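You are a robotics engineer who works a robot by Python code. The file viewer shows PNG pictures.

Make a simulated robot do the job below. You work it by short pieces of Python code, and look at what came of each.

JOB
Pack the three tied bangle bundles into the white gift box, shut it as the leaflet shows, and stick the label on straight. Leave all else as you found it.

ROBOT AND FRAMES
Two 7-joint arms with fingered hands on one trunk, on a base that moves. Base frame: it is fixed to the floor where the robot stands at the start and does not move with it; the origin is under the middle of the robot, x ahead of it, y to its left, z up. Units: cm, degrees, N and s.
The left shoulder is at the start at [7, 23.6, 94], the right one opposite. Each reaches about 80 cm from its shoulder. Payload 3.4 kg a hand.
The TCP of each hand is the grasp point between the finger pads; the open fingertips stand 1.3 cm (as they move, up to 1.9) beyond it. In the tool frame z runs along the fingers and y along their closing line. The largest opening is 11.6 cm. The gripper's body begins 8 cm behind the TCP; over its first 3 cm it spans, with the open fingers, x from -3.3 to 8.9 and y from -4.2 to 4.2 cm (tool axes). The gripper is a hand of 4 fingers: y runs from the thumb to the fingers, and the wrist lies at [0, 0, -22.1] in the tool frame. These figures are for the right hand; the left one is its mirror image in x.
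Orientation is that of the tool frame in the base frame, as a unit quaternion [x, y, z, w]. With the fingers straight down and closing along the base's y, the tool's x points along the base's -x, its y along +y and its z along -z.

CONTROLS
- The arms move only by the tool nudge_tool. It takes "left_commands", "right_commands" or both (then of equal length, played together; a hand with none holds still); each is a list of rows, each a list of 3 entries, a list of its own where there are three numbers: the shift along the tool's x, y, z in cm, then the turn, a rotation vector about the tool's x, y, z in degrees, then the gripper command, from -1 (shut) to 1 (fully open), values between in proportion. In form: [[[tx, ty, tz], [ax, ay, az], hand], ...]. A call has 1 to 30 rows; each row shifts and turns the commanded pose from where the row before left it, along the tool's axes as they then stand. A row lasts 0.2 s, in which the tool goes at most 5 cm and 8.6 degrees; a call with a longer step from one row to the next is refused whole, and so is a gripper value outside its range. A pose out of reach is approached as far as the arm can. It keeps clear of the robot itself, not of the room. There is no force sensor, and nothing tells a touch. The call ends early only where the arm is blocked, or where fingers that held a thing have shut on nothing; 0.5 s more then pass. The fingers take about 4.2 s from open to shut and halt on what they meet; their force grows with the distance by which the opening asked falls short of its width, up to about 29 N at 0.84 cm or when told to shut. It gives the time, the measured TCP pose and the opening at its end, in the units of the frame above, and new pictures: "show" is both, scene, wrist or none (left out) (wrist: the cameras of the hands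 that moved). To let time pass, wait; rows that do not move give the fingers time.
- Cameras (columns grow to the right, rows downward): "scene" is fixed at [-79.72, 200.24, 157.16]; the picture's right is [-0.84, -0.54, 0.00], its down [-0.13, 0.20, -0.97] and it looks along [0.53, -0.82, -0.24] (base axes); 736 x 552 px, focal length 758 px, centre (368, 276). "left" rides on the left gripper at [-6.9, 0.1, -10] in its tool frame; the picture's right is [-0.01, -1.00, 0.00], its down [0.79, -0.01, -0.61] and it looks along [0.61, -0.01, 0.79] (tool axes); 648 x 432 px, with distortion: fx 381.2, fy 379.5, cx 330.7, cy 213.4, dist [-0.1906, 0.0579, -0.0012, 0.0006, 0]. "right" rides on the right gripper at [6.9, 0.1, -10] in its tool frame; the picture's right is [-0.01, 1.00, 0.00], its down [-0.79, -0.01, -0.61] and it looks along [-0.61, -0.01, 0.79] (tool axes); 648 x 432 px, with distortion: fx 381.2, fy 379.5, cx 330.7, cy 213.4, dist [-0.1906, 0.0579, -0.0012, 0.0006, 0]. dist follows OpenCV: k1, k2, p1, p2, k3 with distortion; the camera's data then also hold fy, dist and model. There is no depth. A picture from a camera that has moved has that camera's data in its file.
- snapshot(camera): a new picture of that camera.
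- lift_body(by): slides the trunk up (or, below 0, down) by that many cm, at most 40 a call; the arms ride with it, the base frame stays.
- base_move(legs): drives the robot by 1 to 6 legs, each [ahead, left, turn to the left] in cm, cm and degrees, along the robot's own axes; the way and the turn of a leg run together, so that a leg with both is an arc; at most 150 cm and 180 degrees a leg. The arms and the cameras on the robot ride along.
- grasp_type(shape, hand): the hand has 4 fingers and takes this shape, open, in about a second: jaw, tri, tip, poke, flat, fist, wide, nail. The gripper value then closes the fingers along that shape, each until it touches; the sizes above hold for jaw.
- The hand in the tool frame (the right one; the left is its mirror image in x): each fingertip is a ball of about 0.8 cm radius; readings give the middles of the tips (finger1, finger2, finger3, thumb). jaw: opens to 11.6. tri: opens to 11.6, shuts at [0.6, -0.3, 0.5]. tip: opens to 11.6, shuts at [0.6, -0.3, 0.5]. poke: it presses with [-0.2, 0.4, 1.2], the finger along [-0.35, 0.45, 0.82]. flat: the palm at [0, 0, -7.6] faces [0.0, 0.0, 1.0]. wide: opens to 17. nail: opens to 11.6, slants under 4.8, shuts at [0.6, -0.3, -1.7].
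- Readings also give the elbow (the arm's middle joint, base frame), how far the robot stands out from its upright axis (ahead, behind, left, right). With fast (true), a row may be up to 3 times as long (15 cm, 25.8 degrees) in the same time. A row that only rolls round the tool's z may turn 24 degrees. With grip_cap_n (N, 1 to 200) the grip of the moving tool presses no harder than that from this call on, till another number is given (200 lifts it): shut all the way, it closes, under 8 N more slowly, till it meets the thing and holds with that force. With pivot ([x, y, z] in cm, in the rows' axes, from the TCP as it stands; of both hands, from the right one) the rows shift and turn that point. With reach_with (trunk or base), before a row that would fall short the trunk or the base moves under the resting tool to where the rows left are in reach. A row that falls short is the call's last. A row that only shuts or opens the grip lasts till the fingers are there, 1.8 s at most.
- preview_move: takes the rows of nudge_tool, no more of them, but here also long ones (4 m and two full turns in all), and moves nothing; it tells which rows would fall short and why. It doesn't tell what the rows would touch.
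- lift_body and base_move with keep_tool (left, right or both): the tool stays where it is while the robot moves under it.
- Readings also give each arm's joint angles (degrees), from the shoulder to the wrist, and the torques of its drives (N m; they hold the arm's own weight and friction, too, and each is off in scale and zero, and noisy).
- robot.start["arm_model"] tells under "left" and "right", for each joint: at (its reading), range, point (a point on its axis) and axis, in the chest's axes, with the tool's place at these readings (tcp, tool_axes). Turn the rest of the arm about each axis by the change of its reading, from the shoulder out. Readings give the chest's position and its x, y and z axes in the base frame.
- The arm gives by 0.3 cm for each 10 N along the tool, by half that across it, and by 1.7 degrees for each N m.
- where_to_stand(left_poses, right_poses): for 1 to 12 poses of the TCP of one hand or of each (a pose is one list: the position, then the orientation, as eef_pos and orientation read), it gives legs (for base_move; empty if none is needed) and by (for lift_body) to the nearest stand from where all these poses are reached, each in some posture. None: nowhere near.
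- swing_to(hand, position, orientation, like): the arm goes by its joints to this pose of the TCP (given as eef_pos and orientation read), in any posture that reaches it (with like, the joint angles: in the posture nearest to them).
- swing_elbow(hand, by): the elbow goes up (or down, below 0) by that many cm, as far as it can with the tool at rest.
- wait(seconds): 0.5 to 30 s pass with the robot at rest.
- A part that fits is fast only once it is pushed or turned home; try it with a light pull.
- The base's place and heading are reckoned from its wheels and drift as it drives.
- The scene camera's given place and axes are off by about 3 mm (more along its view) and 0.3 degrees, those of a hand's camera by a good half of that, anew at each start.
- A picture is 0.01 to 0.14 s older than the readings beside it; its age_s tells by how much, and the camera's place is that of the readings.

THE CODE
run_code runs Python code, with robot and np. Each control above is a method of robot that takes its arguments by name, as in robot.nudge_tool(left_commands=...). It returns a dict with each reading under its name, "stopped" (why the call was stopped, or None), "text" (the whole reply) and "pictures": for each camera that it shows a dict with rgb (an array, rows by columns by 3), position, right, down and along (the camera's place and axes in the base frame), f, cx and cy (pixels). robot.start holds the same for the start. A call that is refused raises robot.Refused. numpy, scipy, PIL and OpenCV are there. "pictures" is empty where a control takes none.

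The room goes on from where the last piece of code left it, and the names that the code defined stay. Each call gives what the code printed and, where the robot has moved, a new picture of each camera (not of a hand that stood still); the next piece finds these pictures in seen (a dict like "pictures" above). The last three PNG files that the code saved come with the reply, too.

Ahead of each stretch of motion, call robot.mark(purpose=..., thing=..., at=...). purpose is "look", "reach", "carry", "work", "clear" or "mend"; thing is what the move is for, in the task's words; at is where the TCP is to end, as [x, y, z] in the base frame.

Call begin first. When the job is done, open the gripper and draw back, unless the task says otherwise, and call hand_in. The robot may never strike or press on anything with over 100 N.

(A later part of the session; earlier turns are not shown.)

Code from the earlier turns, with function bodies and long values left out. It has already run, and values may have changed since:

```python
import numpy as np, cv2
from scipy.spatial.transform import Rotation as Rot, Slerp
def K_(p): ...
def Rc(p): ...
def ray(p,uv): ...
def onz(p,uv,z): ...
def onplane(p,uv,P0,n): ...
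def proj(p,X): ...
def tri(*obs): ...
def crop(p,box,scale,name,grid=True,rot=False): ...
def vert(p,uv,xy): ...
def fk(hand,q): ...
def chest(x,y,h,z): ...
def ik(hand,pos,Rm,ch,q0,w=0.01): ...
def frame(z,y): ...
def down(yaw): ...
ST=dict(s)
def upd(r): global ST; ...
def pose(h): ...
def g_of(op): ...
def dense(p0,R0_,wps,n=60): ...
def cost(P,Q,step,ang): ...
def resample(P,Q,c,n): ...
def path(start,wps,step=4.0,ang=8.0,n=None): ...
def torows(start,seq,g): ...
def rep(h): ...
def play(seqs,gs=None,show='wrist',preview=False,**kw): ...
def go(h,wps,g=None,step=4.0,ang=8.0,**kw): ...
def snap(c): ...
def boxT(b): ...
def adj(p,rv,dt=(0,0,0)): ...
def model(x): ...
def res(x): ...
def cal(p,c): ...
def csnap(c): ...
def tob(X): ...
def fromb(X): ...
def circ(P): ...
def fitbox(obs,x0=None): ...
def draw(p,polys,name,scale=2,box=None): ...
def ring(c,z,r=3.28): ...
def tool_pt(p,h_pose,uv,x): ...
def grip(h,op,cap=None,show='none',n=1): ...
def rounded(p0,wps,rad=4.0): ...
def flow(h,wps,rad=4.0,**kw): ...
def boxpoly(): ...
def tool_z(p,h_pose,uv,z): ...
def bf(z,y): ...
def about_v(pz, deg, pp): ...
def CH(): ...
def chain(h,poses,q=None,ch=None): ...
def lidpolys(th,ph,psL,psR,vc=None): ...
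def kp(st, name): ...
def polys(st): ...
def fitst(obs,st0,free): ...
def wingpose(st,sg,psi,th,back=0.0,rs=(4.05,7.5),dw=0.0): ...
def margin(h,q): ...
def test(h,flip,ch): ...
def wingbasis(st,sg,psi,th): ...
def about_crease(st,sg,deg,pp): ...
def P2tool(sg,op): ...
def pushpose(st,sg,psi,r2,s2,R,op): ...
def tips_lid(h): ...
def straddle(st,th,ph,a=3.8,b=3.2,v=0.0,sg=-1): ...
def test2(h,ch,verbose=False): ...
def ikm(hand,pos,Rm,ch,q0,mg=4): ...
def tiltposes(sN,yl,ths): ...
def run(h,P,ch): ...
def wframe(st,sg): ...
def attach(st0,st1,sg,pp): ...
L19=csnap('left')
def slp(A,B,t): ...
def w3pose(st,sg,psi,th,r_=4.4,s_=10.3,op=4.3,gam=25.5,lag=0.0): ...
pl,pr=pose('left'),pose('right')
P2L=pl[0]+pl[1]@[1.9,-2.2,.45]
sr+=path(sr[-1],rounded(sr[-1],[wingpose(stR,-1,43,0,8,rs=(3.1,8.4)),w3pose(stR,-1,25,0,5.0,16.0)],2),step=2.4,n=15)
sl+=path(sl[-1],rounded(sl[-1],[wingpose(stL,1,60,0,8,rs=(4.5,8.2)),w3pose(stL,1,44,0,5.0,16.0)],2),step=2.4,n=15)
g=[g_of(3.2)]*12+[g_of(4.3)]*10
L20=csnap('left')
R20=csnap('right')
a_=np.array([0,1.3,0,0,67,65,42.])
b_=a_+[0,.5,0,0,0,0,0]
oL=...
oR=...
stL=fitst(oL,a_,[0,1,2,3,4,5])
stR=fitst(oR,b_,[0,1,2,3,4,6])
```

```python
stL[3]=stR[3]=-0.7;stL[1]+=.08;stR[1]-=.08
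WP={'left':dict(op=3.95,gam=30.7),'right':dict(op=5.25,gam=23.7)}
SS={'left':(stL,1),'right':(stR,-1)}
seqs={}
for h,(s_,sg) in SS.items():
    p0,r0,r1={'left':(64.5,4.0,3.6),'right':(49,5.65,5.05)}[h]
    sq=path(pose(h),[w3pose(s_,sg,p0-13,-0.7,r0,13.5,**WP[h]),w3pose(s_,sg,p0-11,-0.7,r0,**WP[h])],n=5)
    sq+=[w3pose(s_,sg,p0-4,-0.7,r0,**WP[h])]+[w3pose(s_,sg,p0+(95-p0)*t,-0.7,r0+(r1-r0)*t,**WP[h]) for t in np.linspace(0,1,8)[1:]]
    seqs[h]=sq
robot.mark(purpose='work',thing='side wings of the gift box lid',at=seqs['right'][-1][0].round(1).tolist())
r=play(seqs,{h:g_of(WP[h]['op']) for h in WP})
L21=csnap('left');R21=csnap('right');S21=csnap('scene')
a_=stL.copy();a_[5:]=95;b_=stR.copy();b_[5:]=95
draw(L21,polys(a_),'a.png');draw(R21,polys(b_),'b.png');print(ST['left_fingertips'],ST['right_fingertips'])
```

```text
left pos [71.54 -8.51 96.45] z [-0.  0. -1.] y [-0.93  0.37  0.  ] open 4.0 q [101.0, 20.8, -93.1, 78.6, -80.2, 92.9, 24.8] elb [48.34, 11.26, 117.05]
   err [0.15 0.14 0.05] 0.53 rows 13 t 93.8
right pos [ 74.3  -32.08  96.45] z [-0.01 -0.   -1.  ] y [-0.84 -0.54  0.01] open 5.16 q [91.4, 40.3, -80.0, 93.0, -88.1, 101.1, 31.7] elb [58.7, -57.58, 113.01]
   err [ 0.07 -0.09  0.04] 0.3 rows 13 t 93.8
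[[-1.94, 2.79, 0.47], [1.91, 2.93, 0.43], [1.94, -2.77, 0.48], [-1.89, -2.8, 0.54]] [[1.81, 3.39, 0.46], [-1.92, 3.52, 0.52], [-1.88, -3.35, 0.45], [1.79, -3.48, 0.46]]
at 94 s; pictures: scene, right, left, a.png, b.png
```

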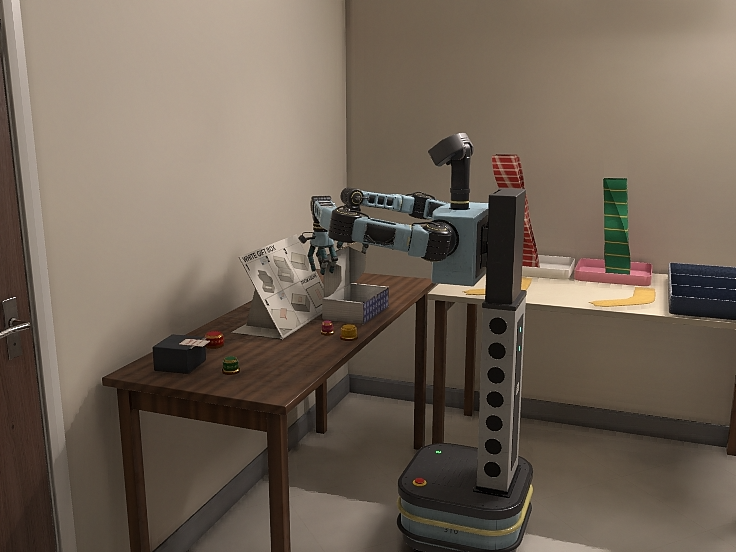

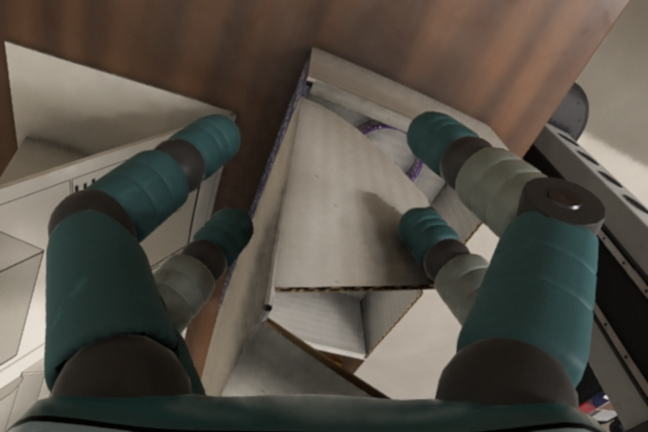

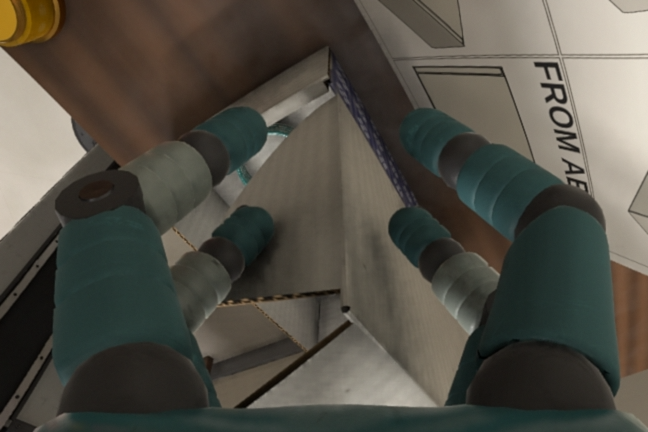

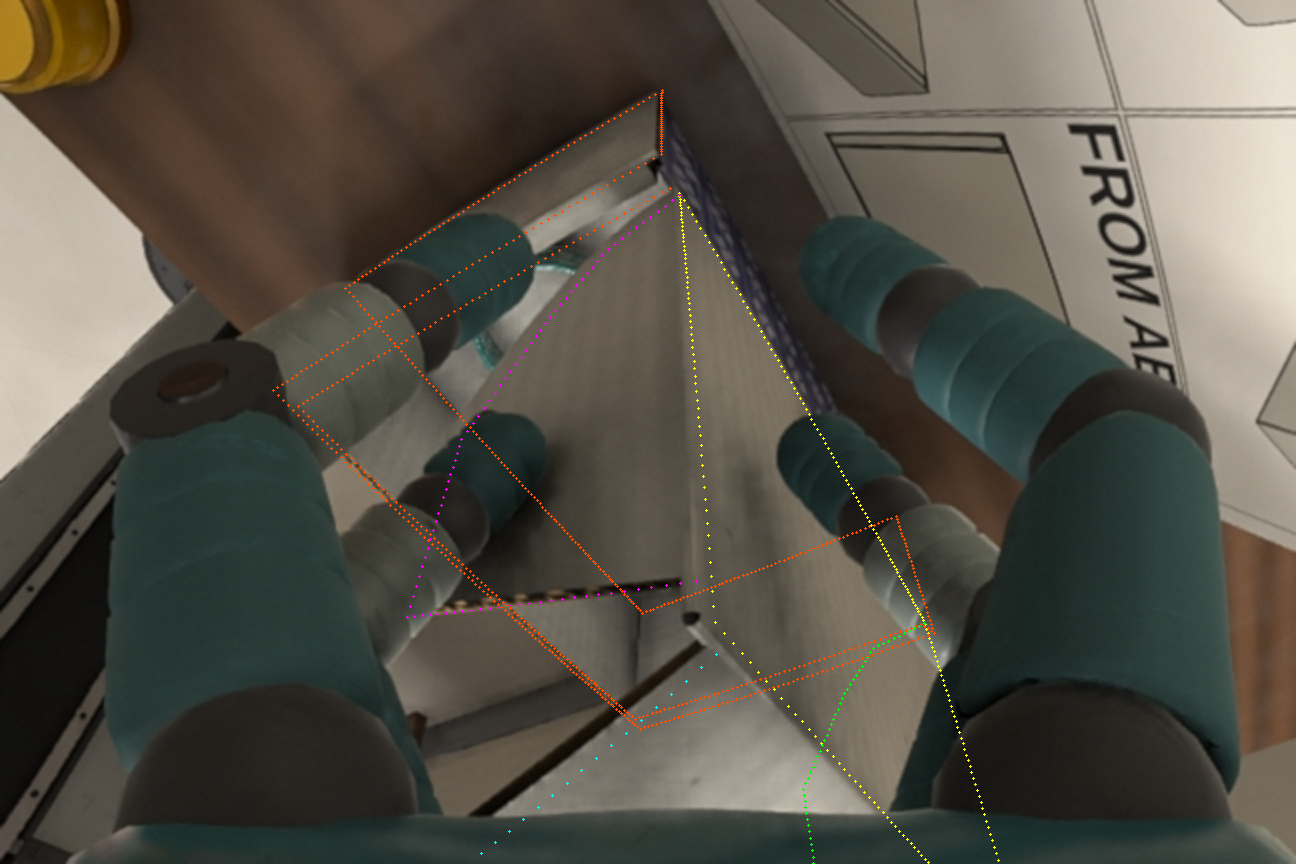

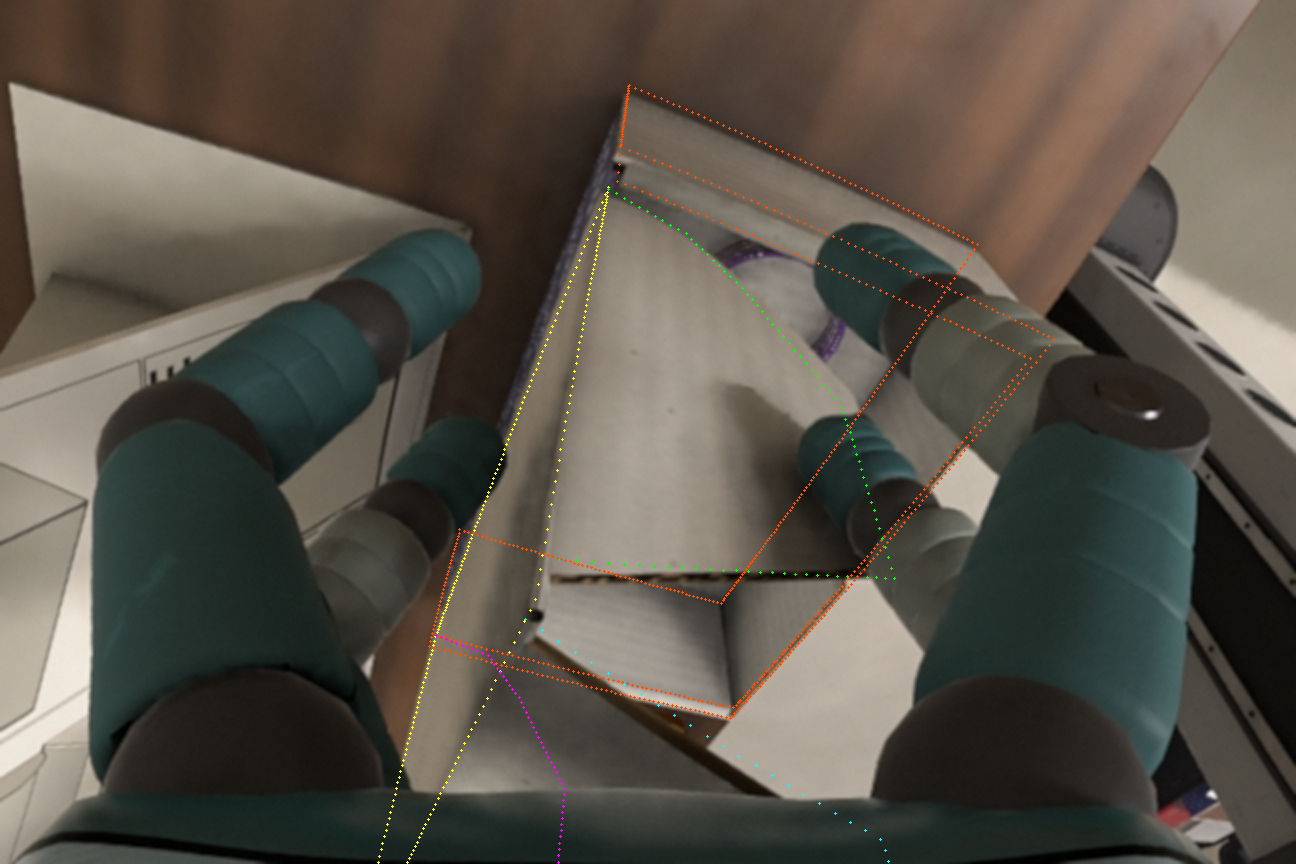

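```python
def about_hinge(st,deg,pp):
    O=kp(st,('lid',0,0));ev=kp(st,('lid',1,0))-O;Rr=Rot.from_rotvec(-ev*np.radians(deg)).as_matrix();return O+Rr@(pp[0]-O),Rr@pp[1]
W0={h:seqs[h][-1] for h in seqs}
robot.mark(purpose='work',thing='gift box lid',at=about_hinge(stR,45,W0['right'])[0].round(1).tolist())
for h in SS: chain(h,[about_hinge(SS[h][0],d_,W0[h]) for d_ in (26,36,46)])
r=play({h:[about_hinge(SS[h][0],d_,W0[h]) for d_ in (3,7,11.5,16,21,26)] for h in SS})
L22=csnap('left');R22=csnap('right');S22=csnap('scene')
a_[3]=b_[3]=25
draw(L22,polys(a_),'a.png');draw(R22,polys(b_),'b.png')
```

```text
left [ 3.78 13.99 95.23] [ 101.   34.  -95.  117. -106.   83.   52.] 0.0 elb [-12.  44. 116.] wr [ -6.  14. 115.]
   left [ 2.18 14.07 94.23] [ 100.   36.  -98.  128. -120.   84.   62.] 0.0 elb [-13.  45. 116.] wr [-11.  15. 112.]
   left [ 0.78 14.13 92.97] [  98.   35. -104.  136. -137.   88.   73.] 0.0 elb [-12.  45. 114.] wr [-15.  15. 109.]
   right [ 1.95 -9.45 94.85] [  87.   56.  -81.  130. -112.   90.   51.] 0.0 elb [-19. -37. 111.] wr [ -8.  -9. 115.]
   right [ 0.43 -9.39 93.71] [  84.   60.  -84.  140. -127.   88.   59.] 0.0 elb [-20. -38. 110.] wr [-12.  -9. 112.]
   right [-0.87 -9.33 92.33] [  73.   58.  -84.  144. -146.   91.   63.] 1.75 elb [-20. -38. 107.] wr [-15.  -8. 108.]
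left pos [66.54 -9.57 95.43] z [ 0.42  0.06 -0.9 ] y [-0.85  0.37 -0.37] open 3.95 q [105.6, 34.3, -98.7, 118.0, -103.7, 80.1, 53.1] elb [44.22, 16.62, 118.21]
   err [-0.19 -0.19  0.2 ] 0.7 rows 6 t 95.5
right pos [ 69.62 -32.69  94.84] z [ 0.42  0.07 -0.9 ] y [-0.75 -0.53 -0.39] open 5.21 q [88.4, 55.7, -82.1, 129.7, -111.2, 89.3, 51.3] elb [54.92, -64.12, 111.74]
   err [-0.04  0.03 -0.01] 0.14 rows 6 t 95.5
at 95 s; pictures: scene, right, left, a.png, b.png
```

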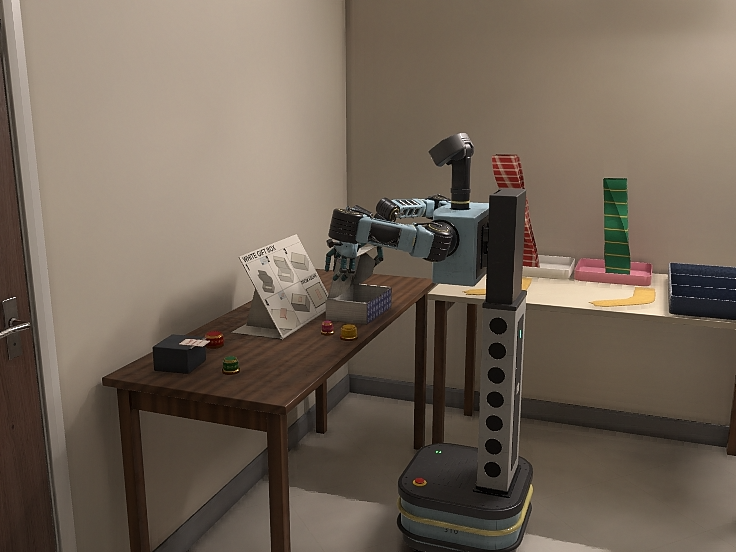

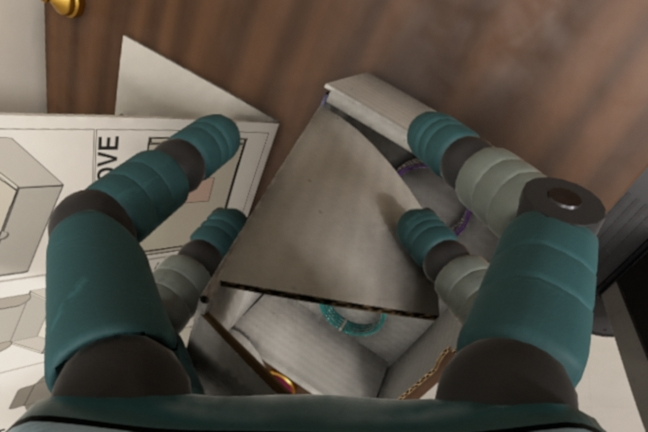

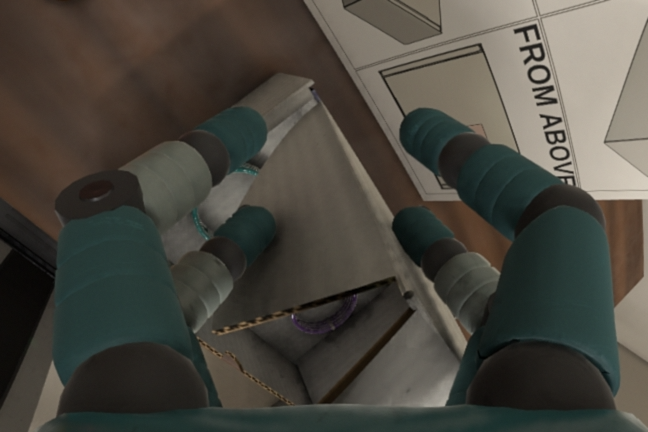

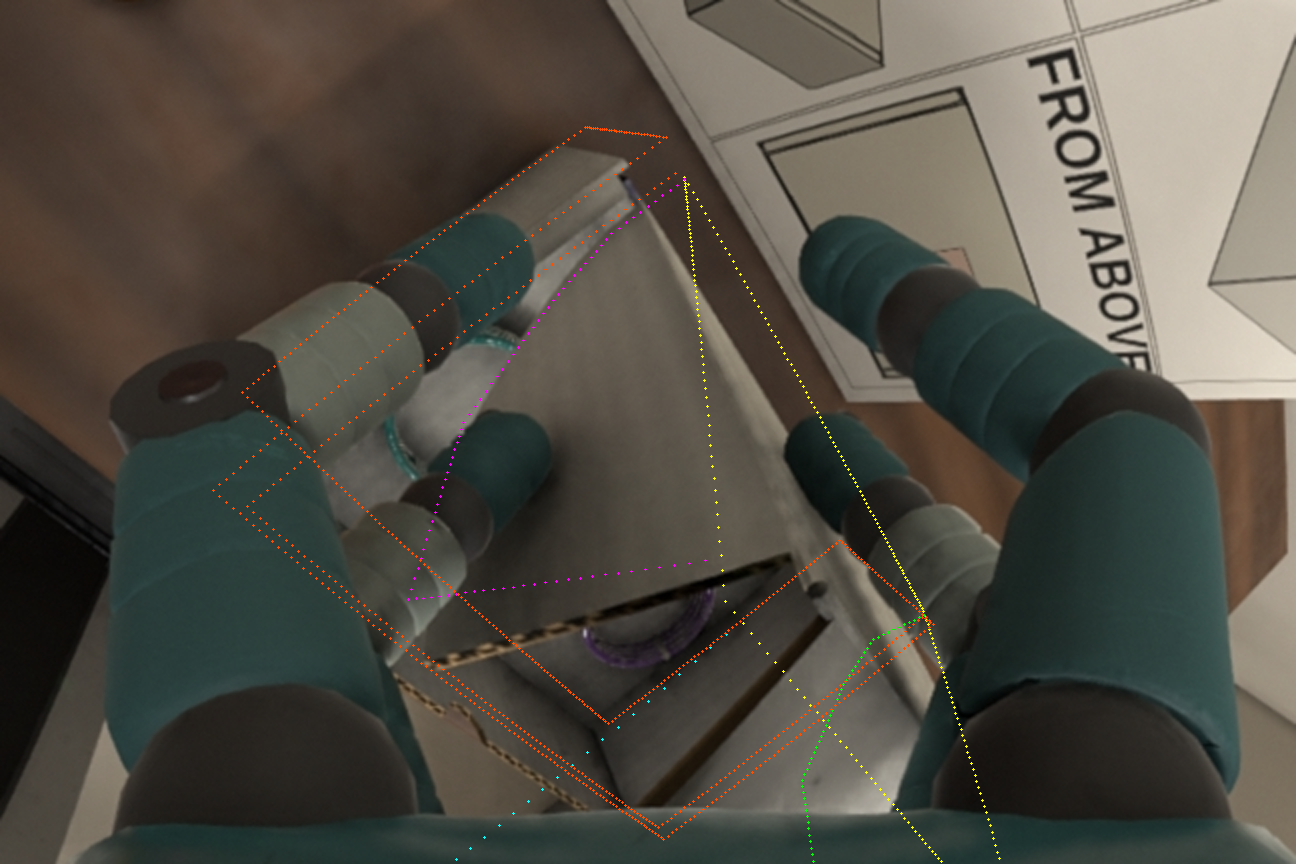

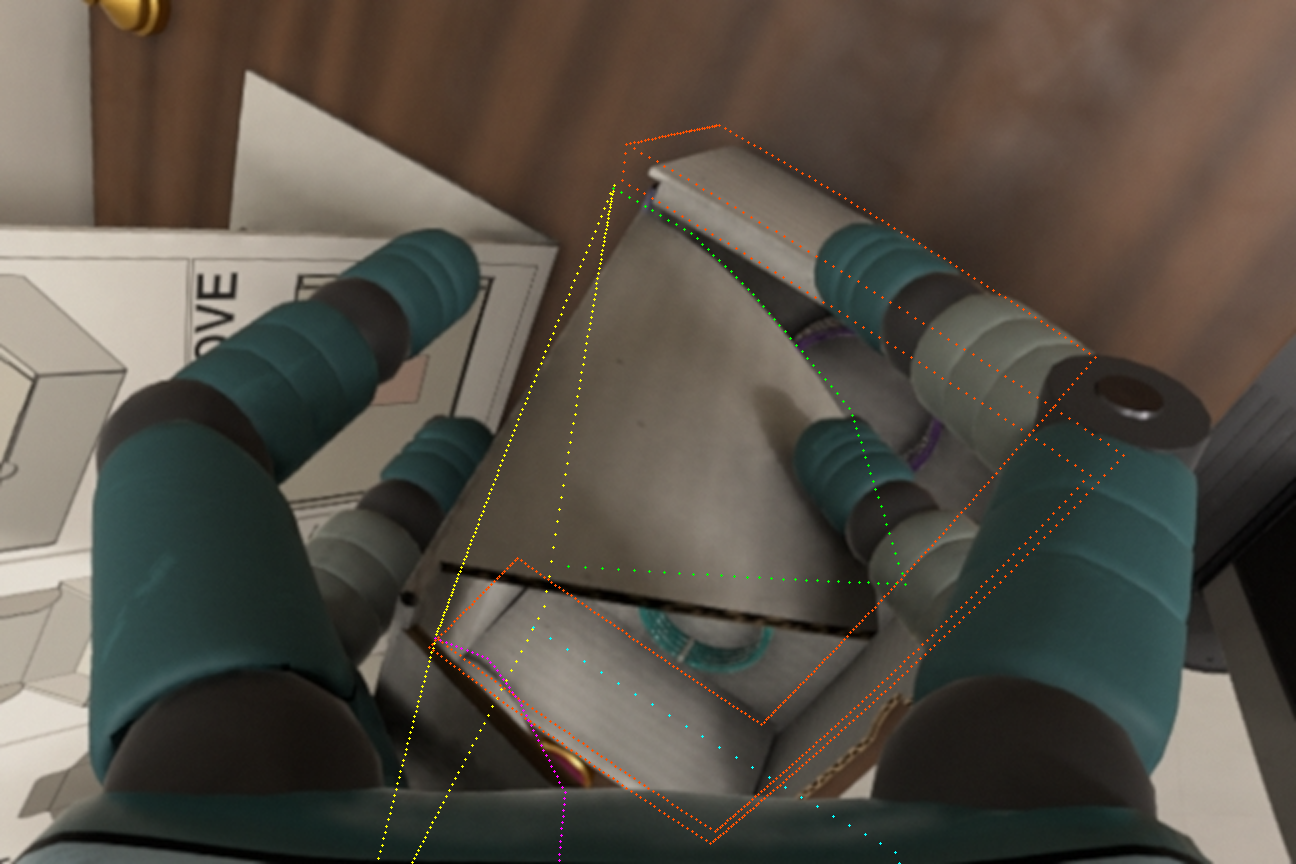

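```python
oL=[(('box',7.85,12.38,77.85),L22,(277,72)),(('box',7.85,12.38,85.6),L22,(314,81)),(('box',-7.55,-11.4,78.15),L22,(297,365)),(('lid',11.1,15),L22,(408,295)),(('wL',6.65,11.9),L22,(213,332)),(('box',-7.7,-1.12,85.6),L22,(242,370))]
oR=[(('box',7.85,-12.38,77.85),R22,(367,72)),(('box',7.85,-12.38,85.6),R22,(324,85)),(('box',-7.55,11.4,78.15),R22,(388,366)),(('lid',-11.1,15),R22,(204,299)),(('wR',6.65,11.9),R22,(438,317)),(('box',-7.7,-1.12,85.6),R22,(455,350))]
stL=fitst(oL,a_,[0,1,2,3,5]);stR=fitst(oR[:5],b_,[0,1,2,3,6]);SS={'left':(stL,1),'right':(stR,-1)}
tips_lid('left');tips_lid('right')
draw(L22,polys(stL),'a.png');draw(R22,polys(stR),'b.png');draw(S22,polys(stL),'c.png',8,(310,225,410,330))
```

```text
state [-0.79  2.22 -1.88 15.97 64.11 96.98 95.  ] res [-0.7  0.4 -2.1 -0.6 -2.8 -1.1 -0.2  1.   1.8 -2.9  2.   3.2]
state [-0.57  2.97 -2.38 15.48 69.37 95.   92.19] res [ 2.2  0.6  2.1  0.5  1.  -1.6  0.7  1.5 -2.9 -3.1]
left tips (w,n,s) [[3.7, 2.2, 9.8], [0.4, 4.2, 9.4], [-2.5, -0.7, 10.4], [0.8, -2.5, 10.5]]
right tips (w,n,s) [[4.1, 4.4, 9.3], [0.8, 5.8, 9.1], [-2.0, -0.4, 10.1], [1.4, -1.8, 10.4]]
at 95 s; pictures: a.png, b.png, c.png
```

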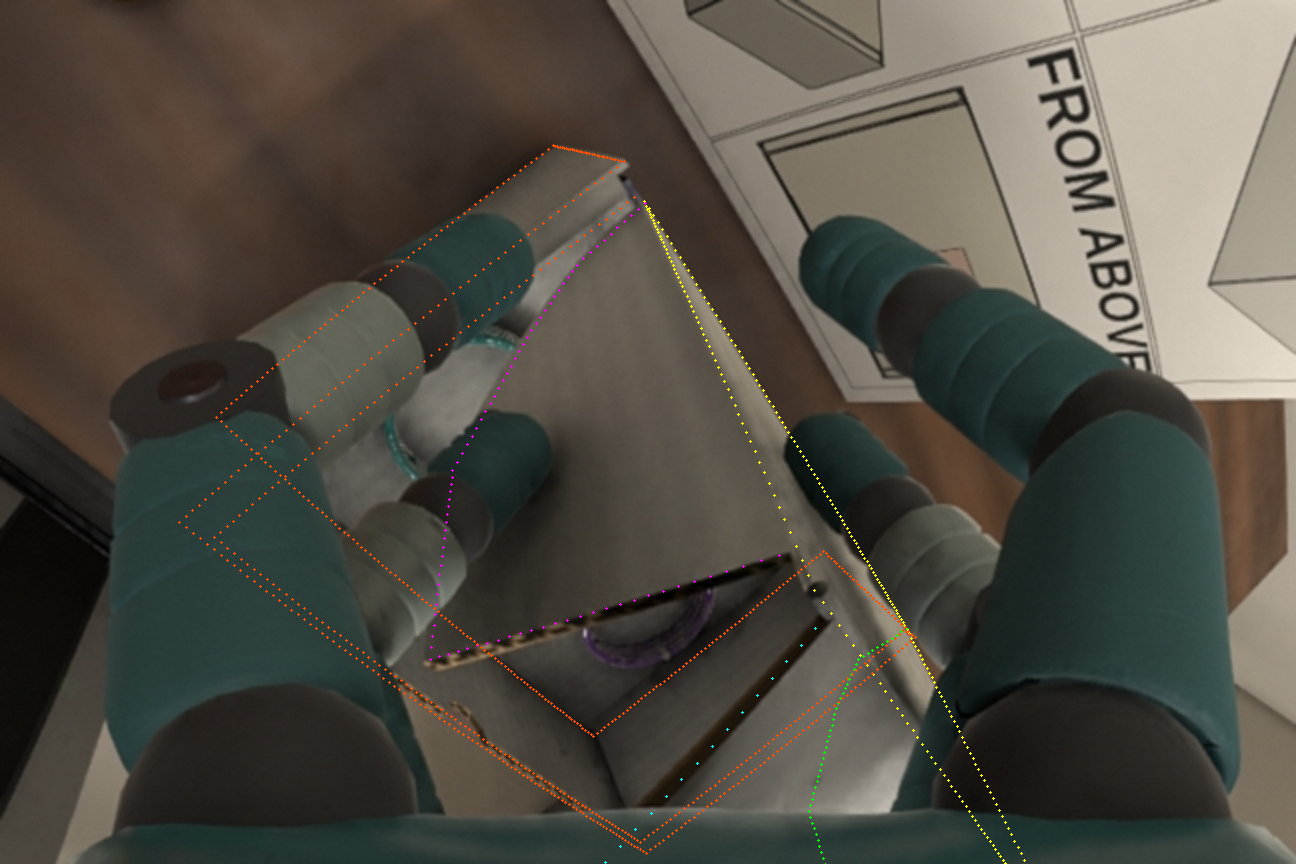

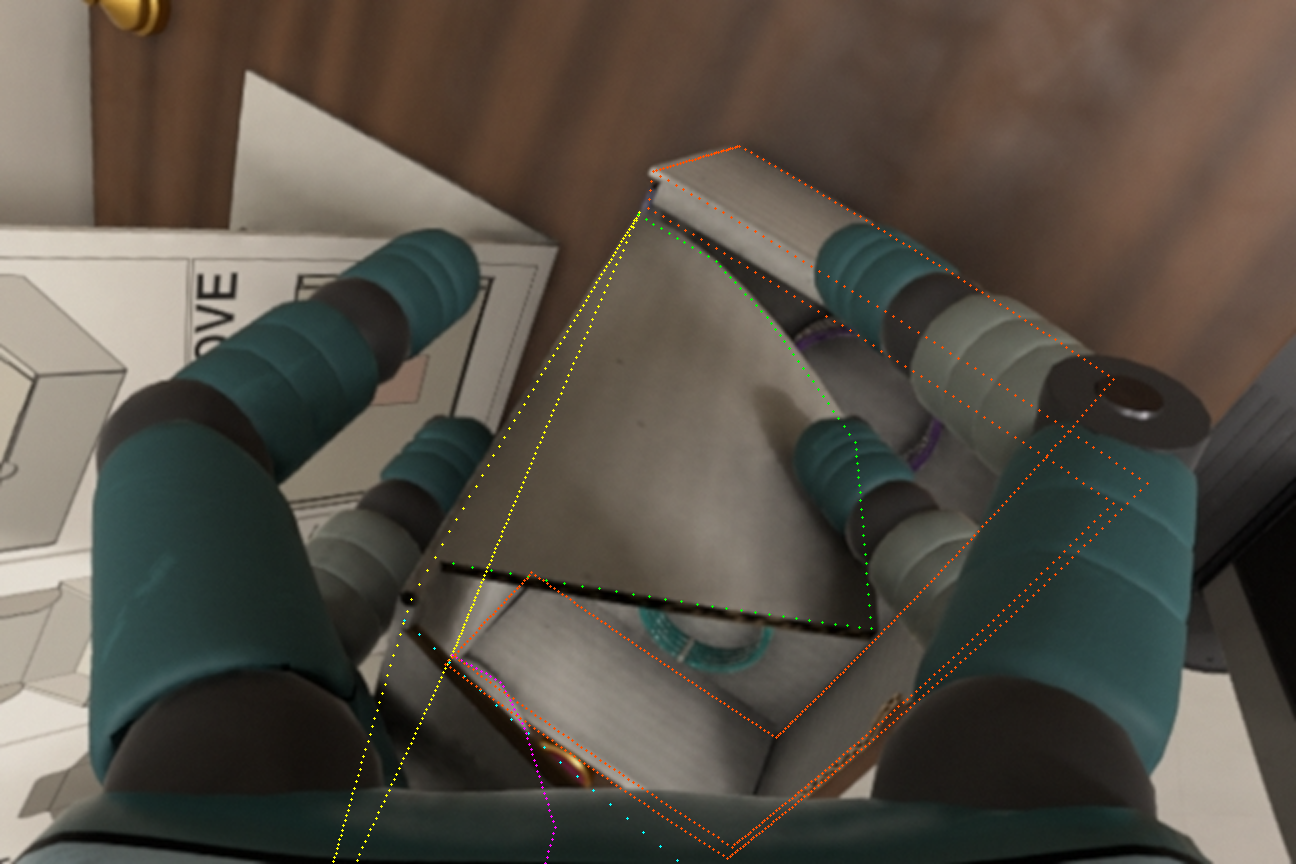

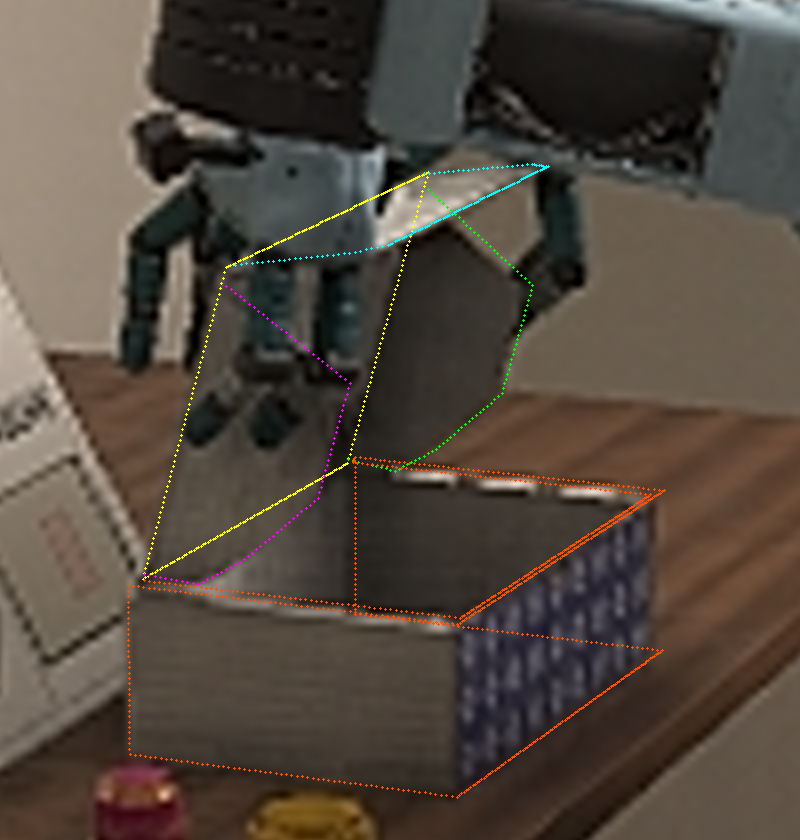

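```python
def tilt_more(h,dth,dhand,n,dr=0.3,dw=0.0):
    s_,sg=SS[h];p,R=pose(h);At=np.array([1.9*sg,WP[h]['op']/2+.8,.5]);A=p+R@At
    O=kp(s_,('lid',0,0));ev=kp(s_,('lid',1,0))-O;rad=A-O-ev*((A-O)@ev);rad/=np.linalg.norm(rad);out=[]
    for t in np.linspace(0,1,n+1)[1:]:
        A1=about_hinge(s_,dth*t,(A-rad*dr*min(1,2.5*t)-sg*ev*dw*min(1,4*t),R))[0];R1=about_hinge(s_,dhand*t,(p,R))[1];out.append((A1-R1@At,R1))
    return out
r=play({'left':tilt_more('left',17,6,5,.4,0.0),'right':tilt_more('right',17,6,5,.4,0.2)})
L23=csnap('left');R23=csnap('right');S23=csnap('scene')
a_=stL.copy();b_=stR.copy();a_[3]=b_[3]=33
draw(L23,polys(a_),'a.png');draw(R23,polys(b_),'b.png')
```

```text
left pos [64.76 -9.8  93.16] z [ 0.51  0.08 -0.85] y [-0.81  0.38 -0.45] open 3.92 q [104.1, 35.4, -102.5, 126.6, -115.1, 79.5, 62.6] elb [44.55, 17.08, 117.26]
   err [ 0.11  0.09 -0.06] 0.08 rows 5 t 97.1
right pos [ 67.93 -32.9   92.61] z [ 0.52  0.1  -0.85] y [-0.7  -0.52 -0.48] open 5.17 q [85.8, 59.1, -86.9, 138.4, -123.0, 85.8, 58.2] elb [53.82, -65.16, 110.92]
   err [-0.07 -0.15  0.26] 0.89 rows 5 t 97.1
at 97 s; pictures: scene, right, left, a.png, b.png
```

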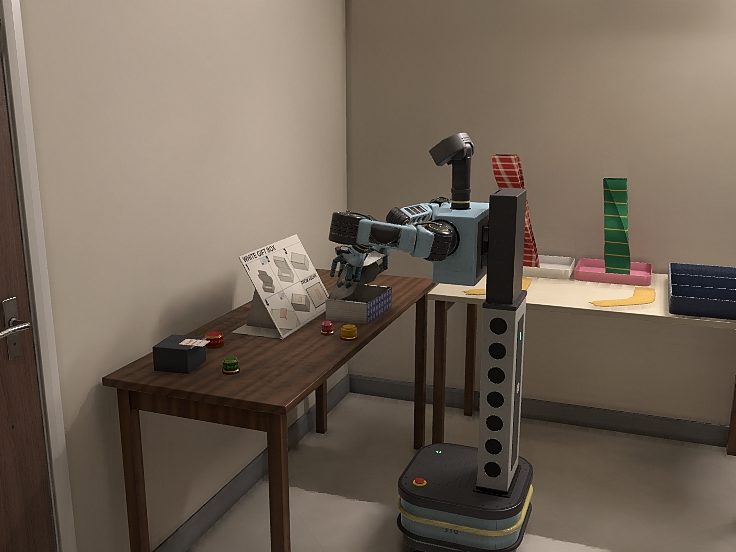

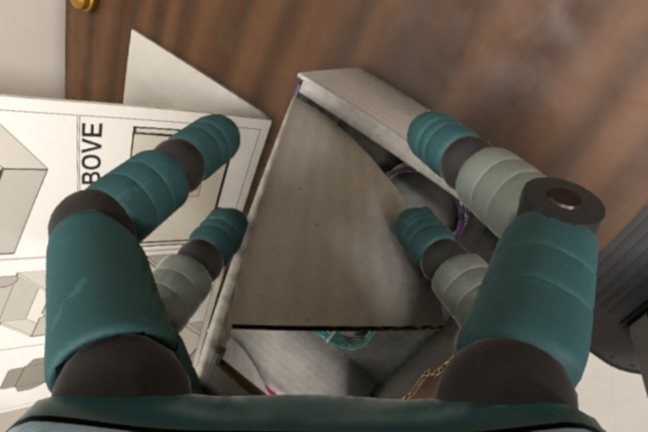

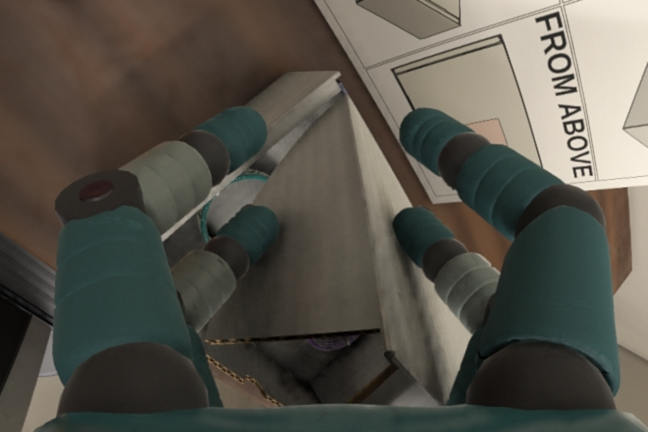

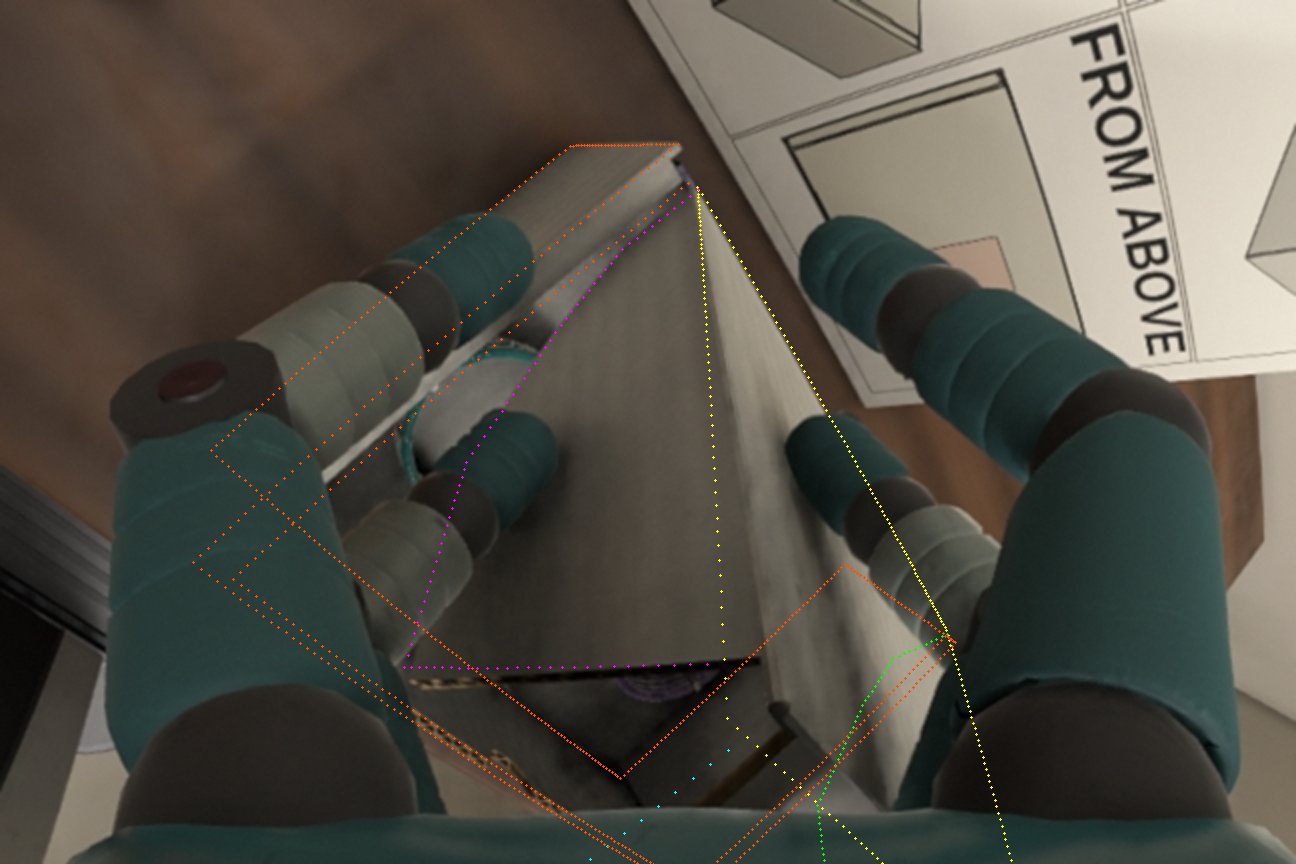

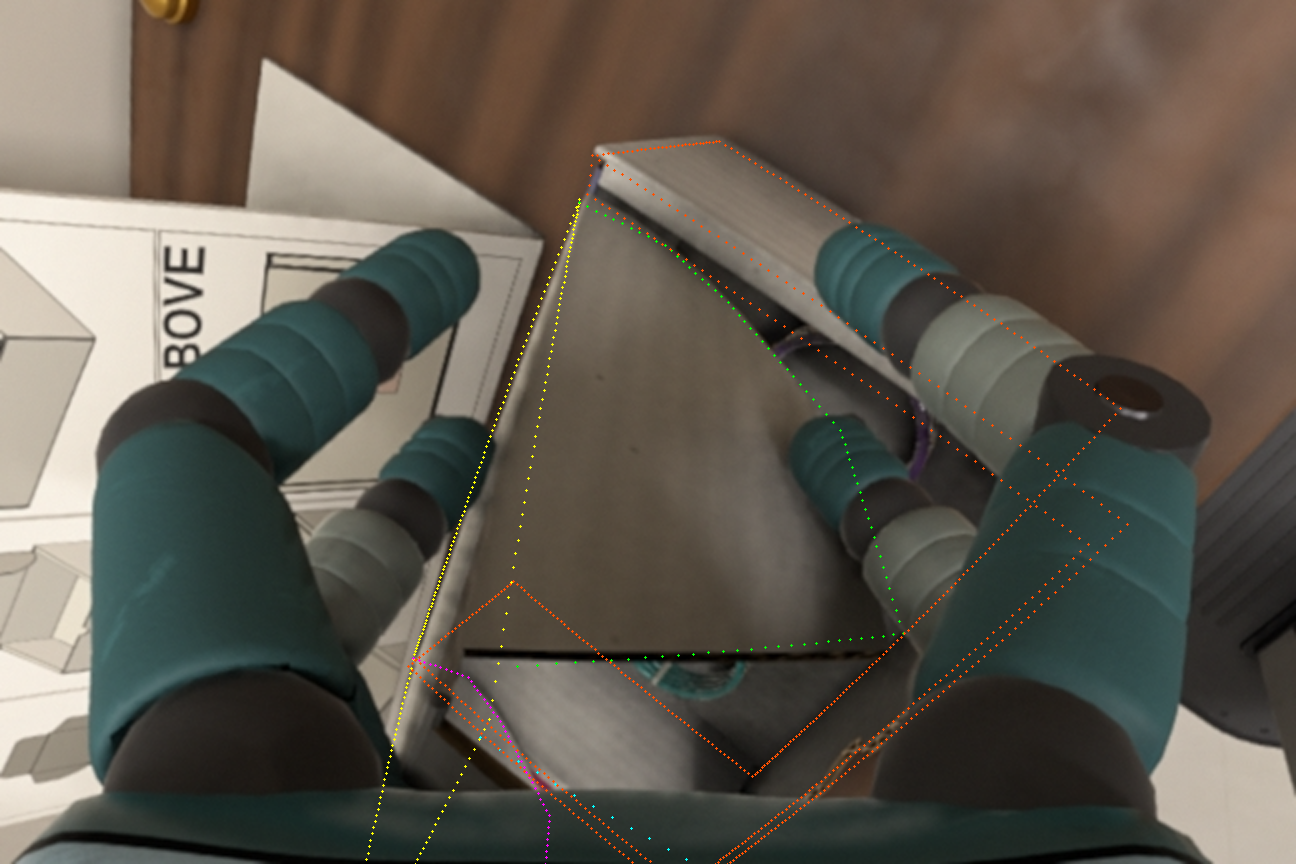

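```python
r=play({'left':tilt_more('left',17,5,5,.1,0.0),'right':tilt_more('right',17,1,5,.1,0.0)})
L24=csnap('left');R24=csnap('right');S24=csnap('scene')
a_[3]=b_[3]=46
draw(L24,polys(a_),'a.png');draw(R24,polys(b_),'b.png');draw(S24,polys(a_),'c.png',8,(310,225,410,330))
```

```text
left pos [ 63.38 -10.04  90.75] z [ 0.59  0.08 -0.8 ] y [-0.76  0.39 -0.52] open 3.99 q [101.3, 34.9, -107.0, 132.1, -127.1, 80.5, 70.9] elb [44.84, 17.03, 115.77]
   err [-0.08 -0.02  0.02] 0.42 rows 5 t 98.7
right pos [ 67.24 -33.12  89.61] z [ 0.54  0.1  -0.84] y [-0.69 -0.52 -0.5 ] open 5.24 q [81.7, 60.1, -90.4, 140.5, -131.4, 83.6, 60.9] elb [53.24, -65.65, 109.6]
   err [ 0.16 -0.08 -0.07] 0.51 rows 5 t 98.7
at 99 s; pictures: scene, right, left, a.png, b.png, c.png
```

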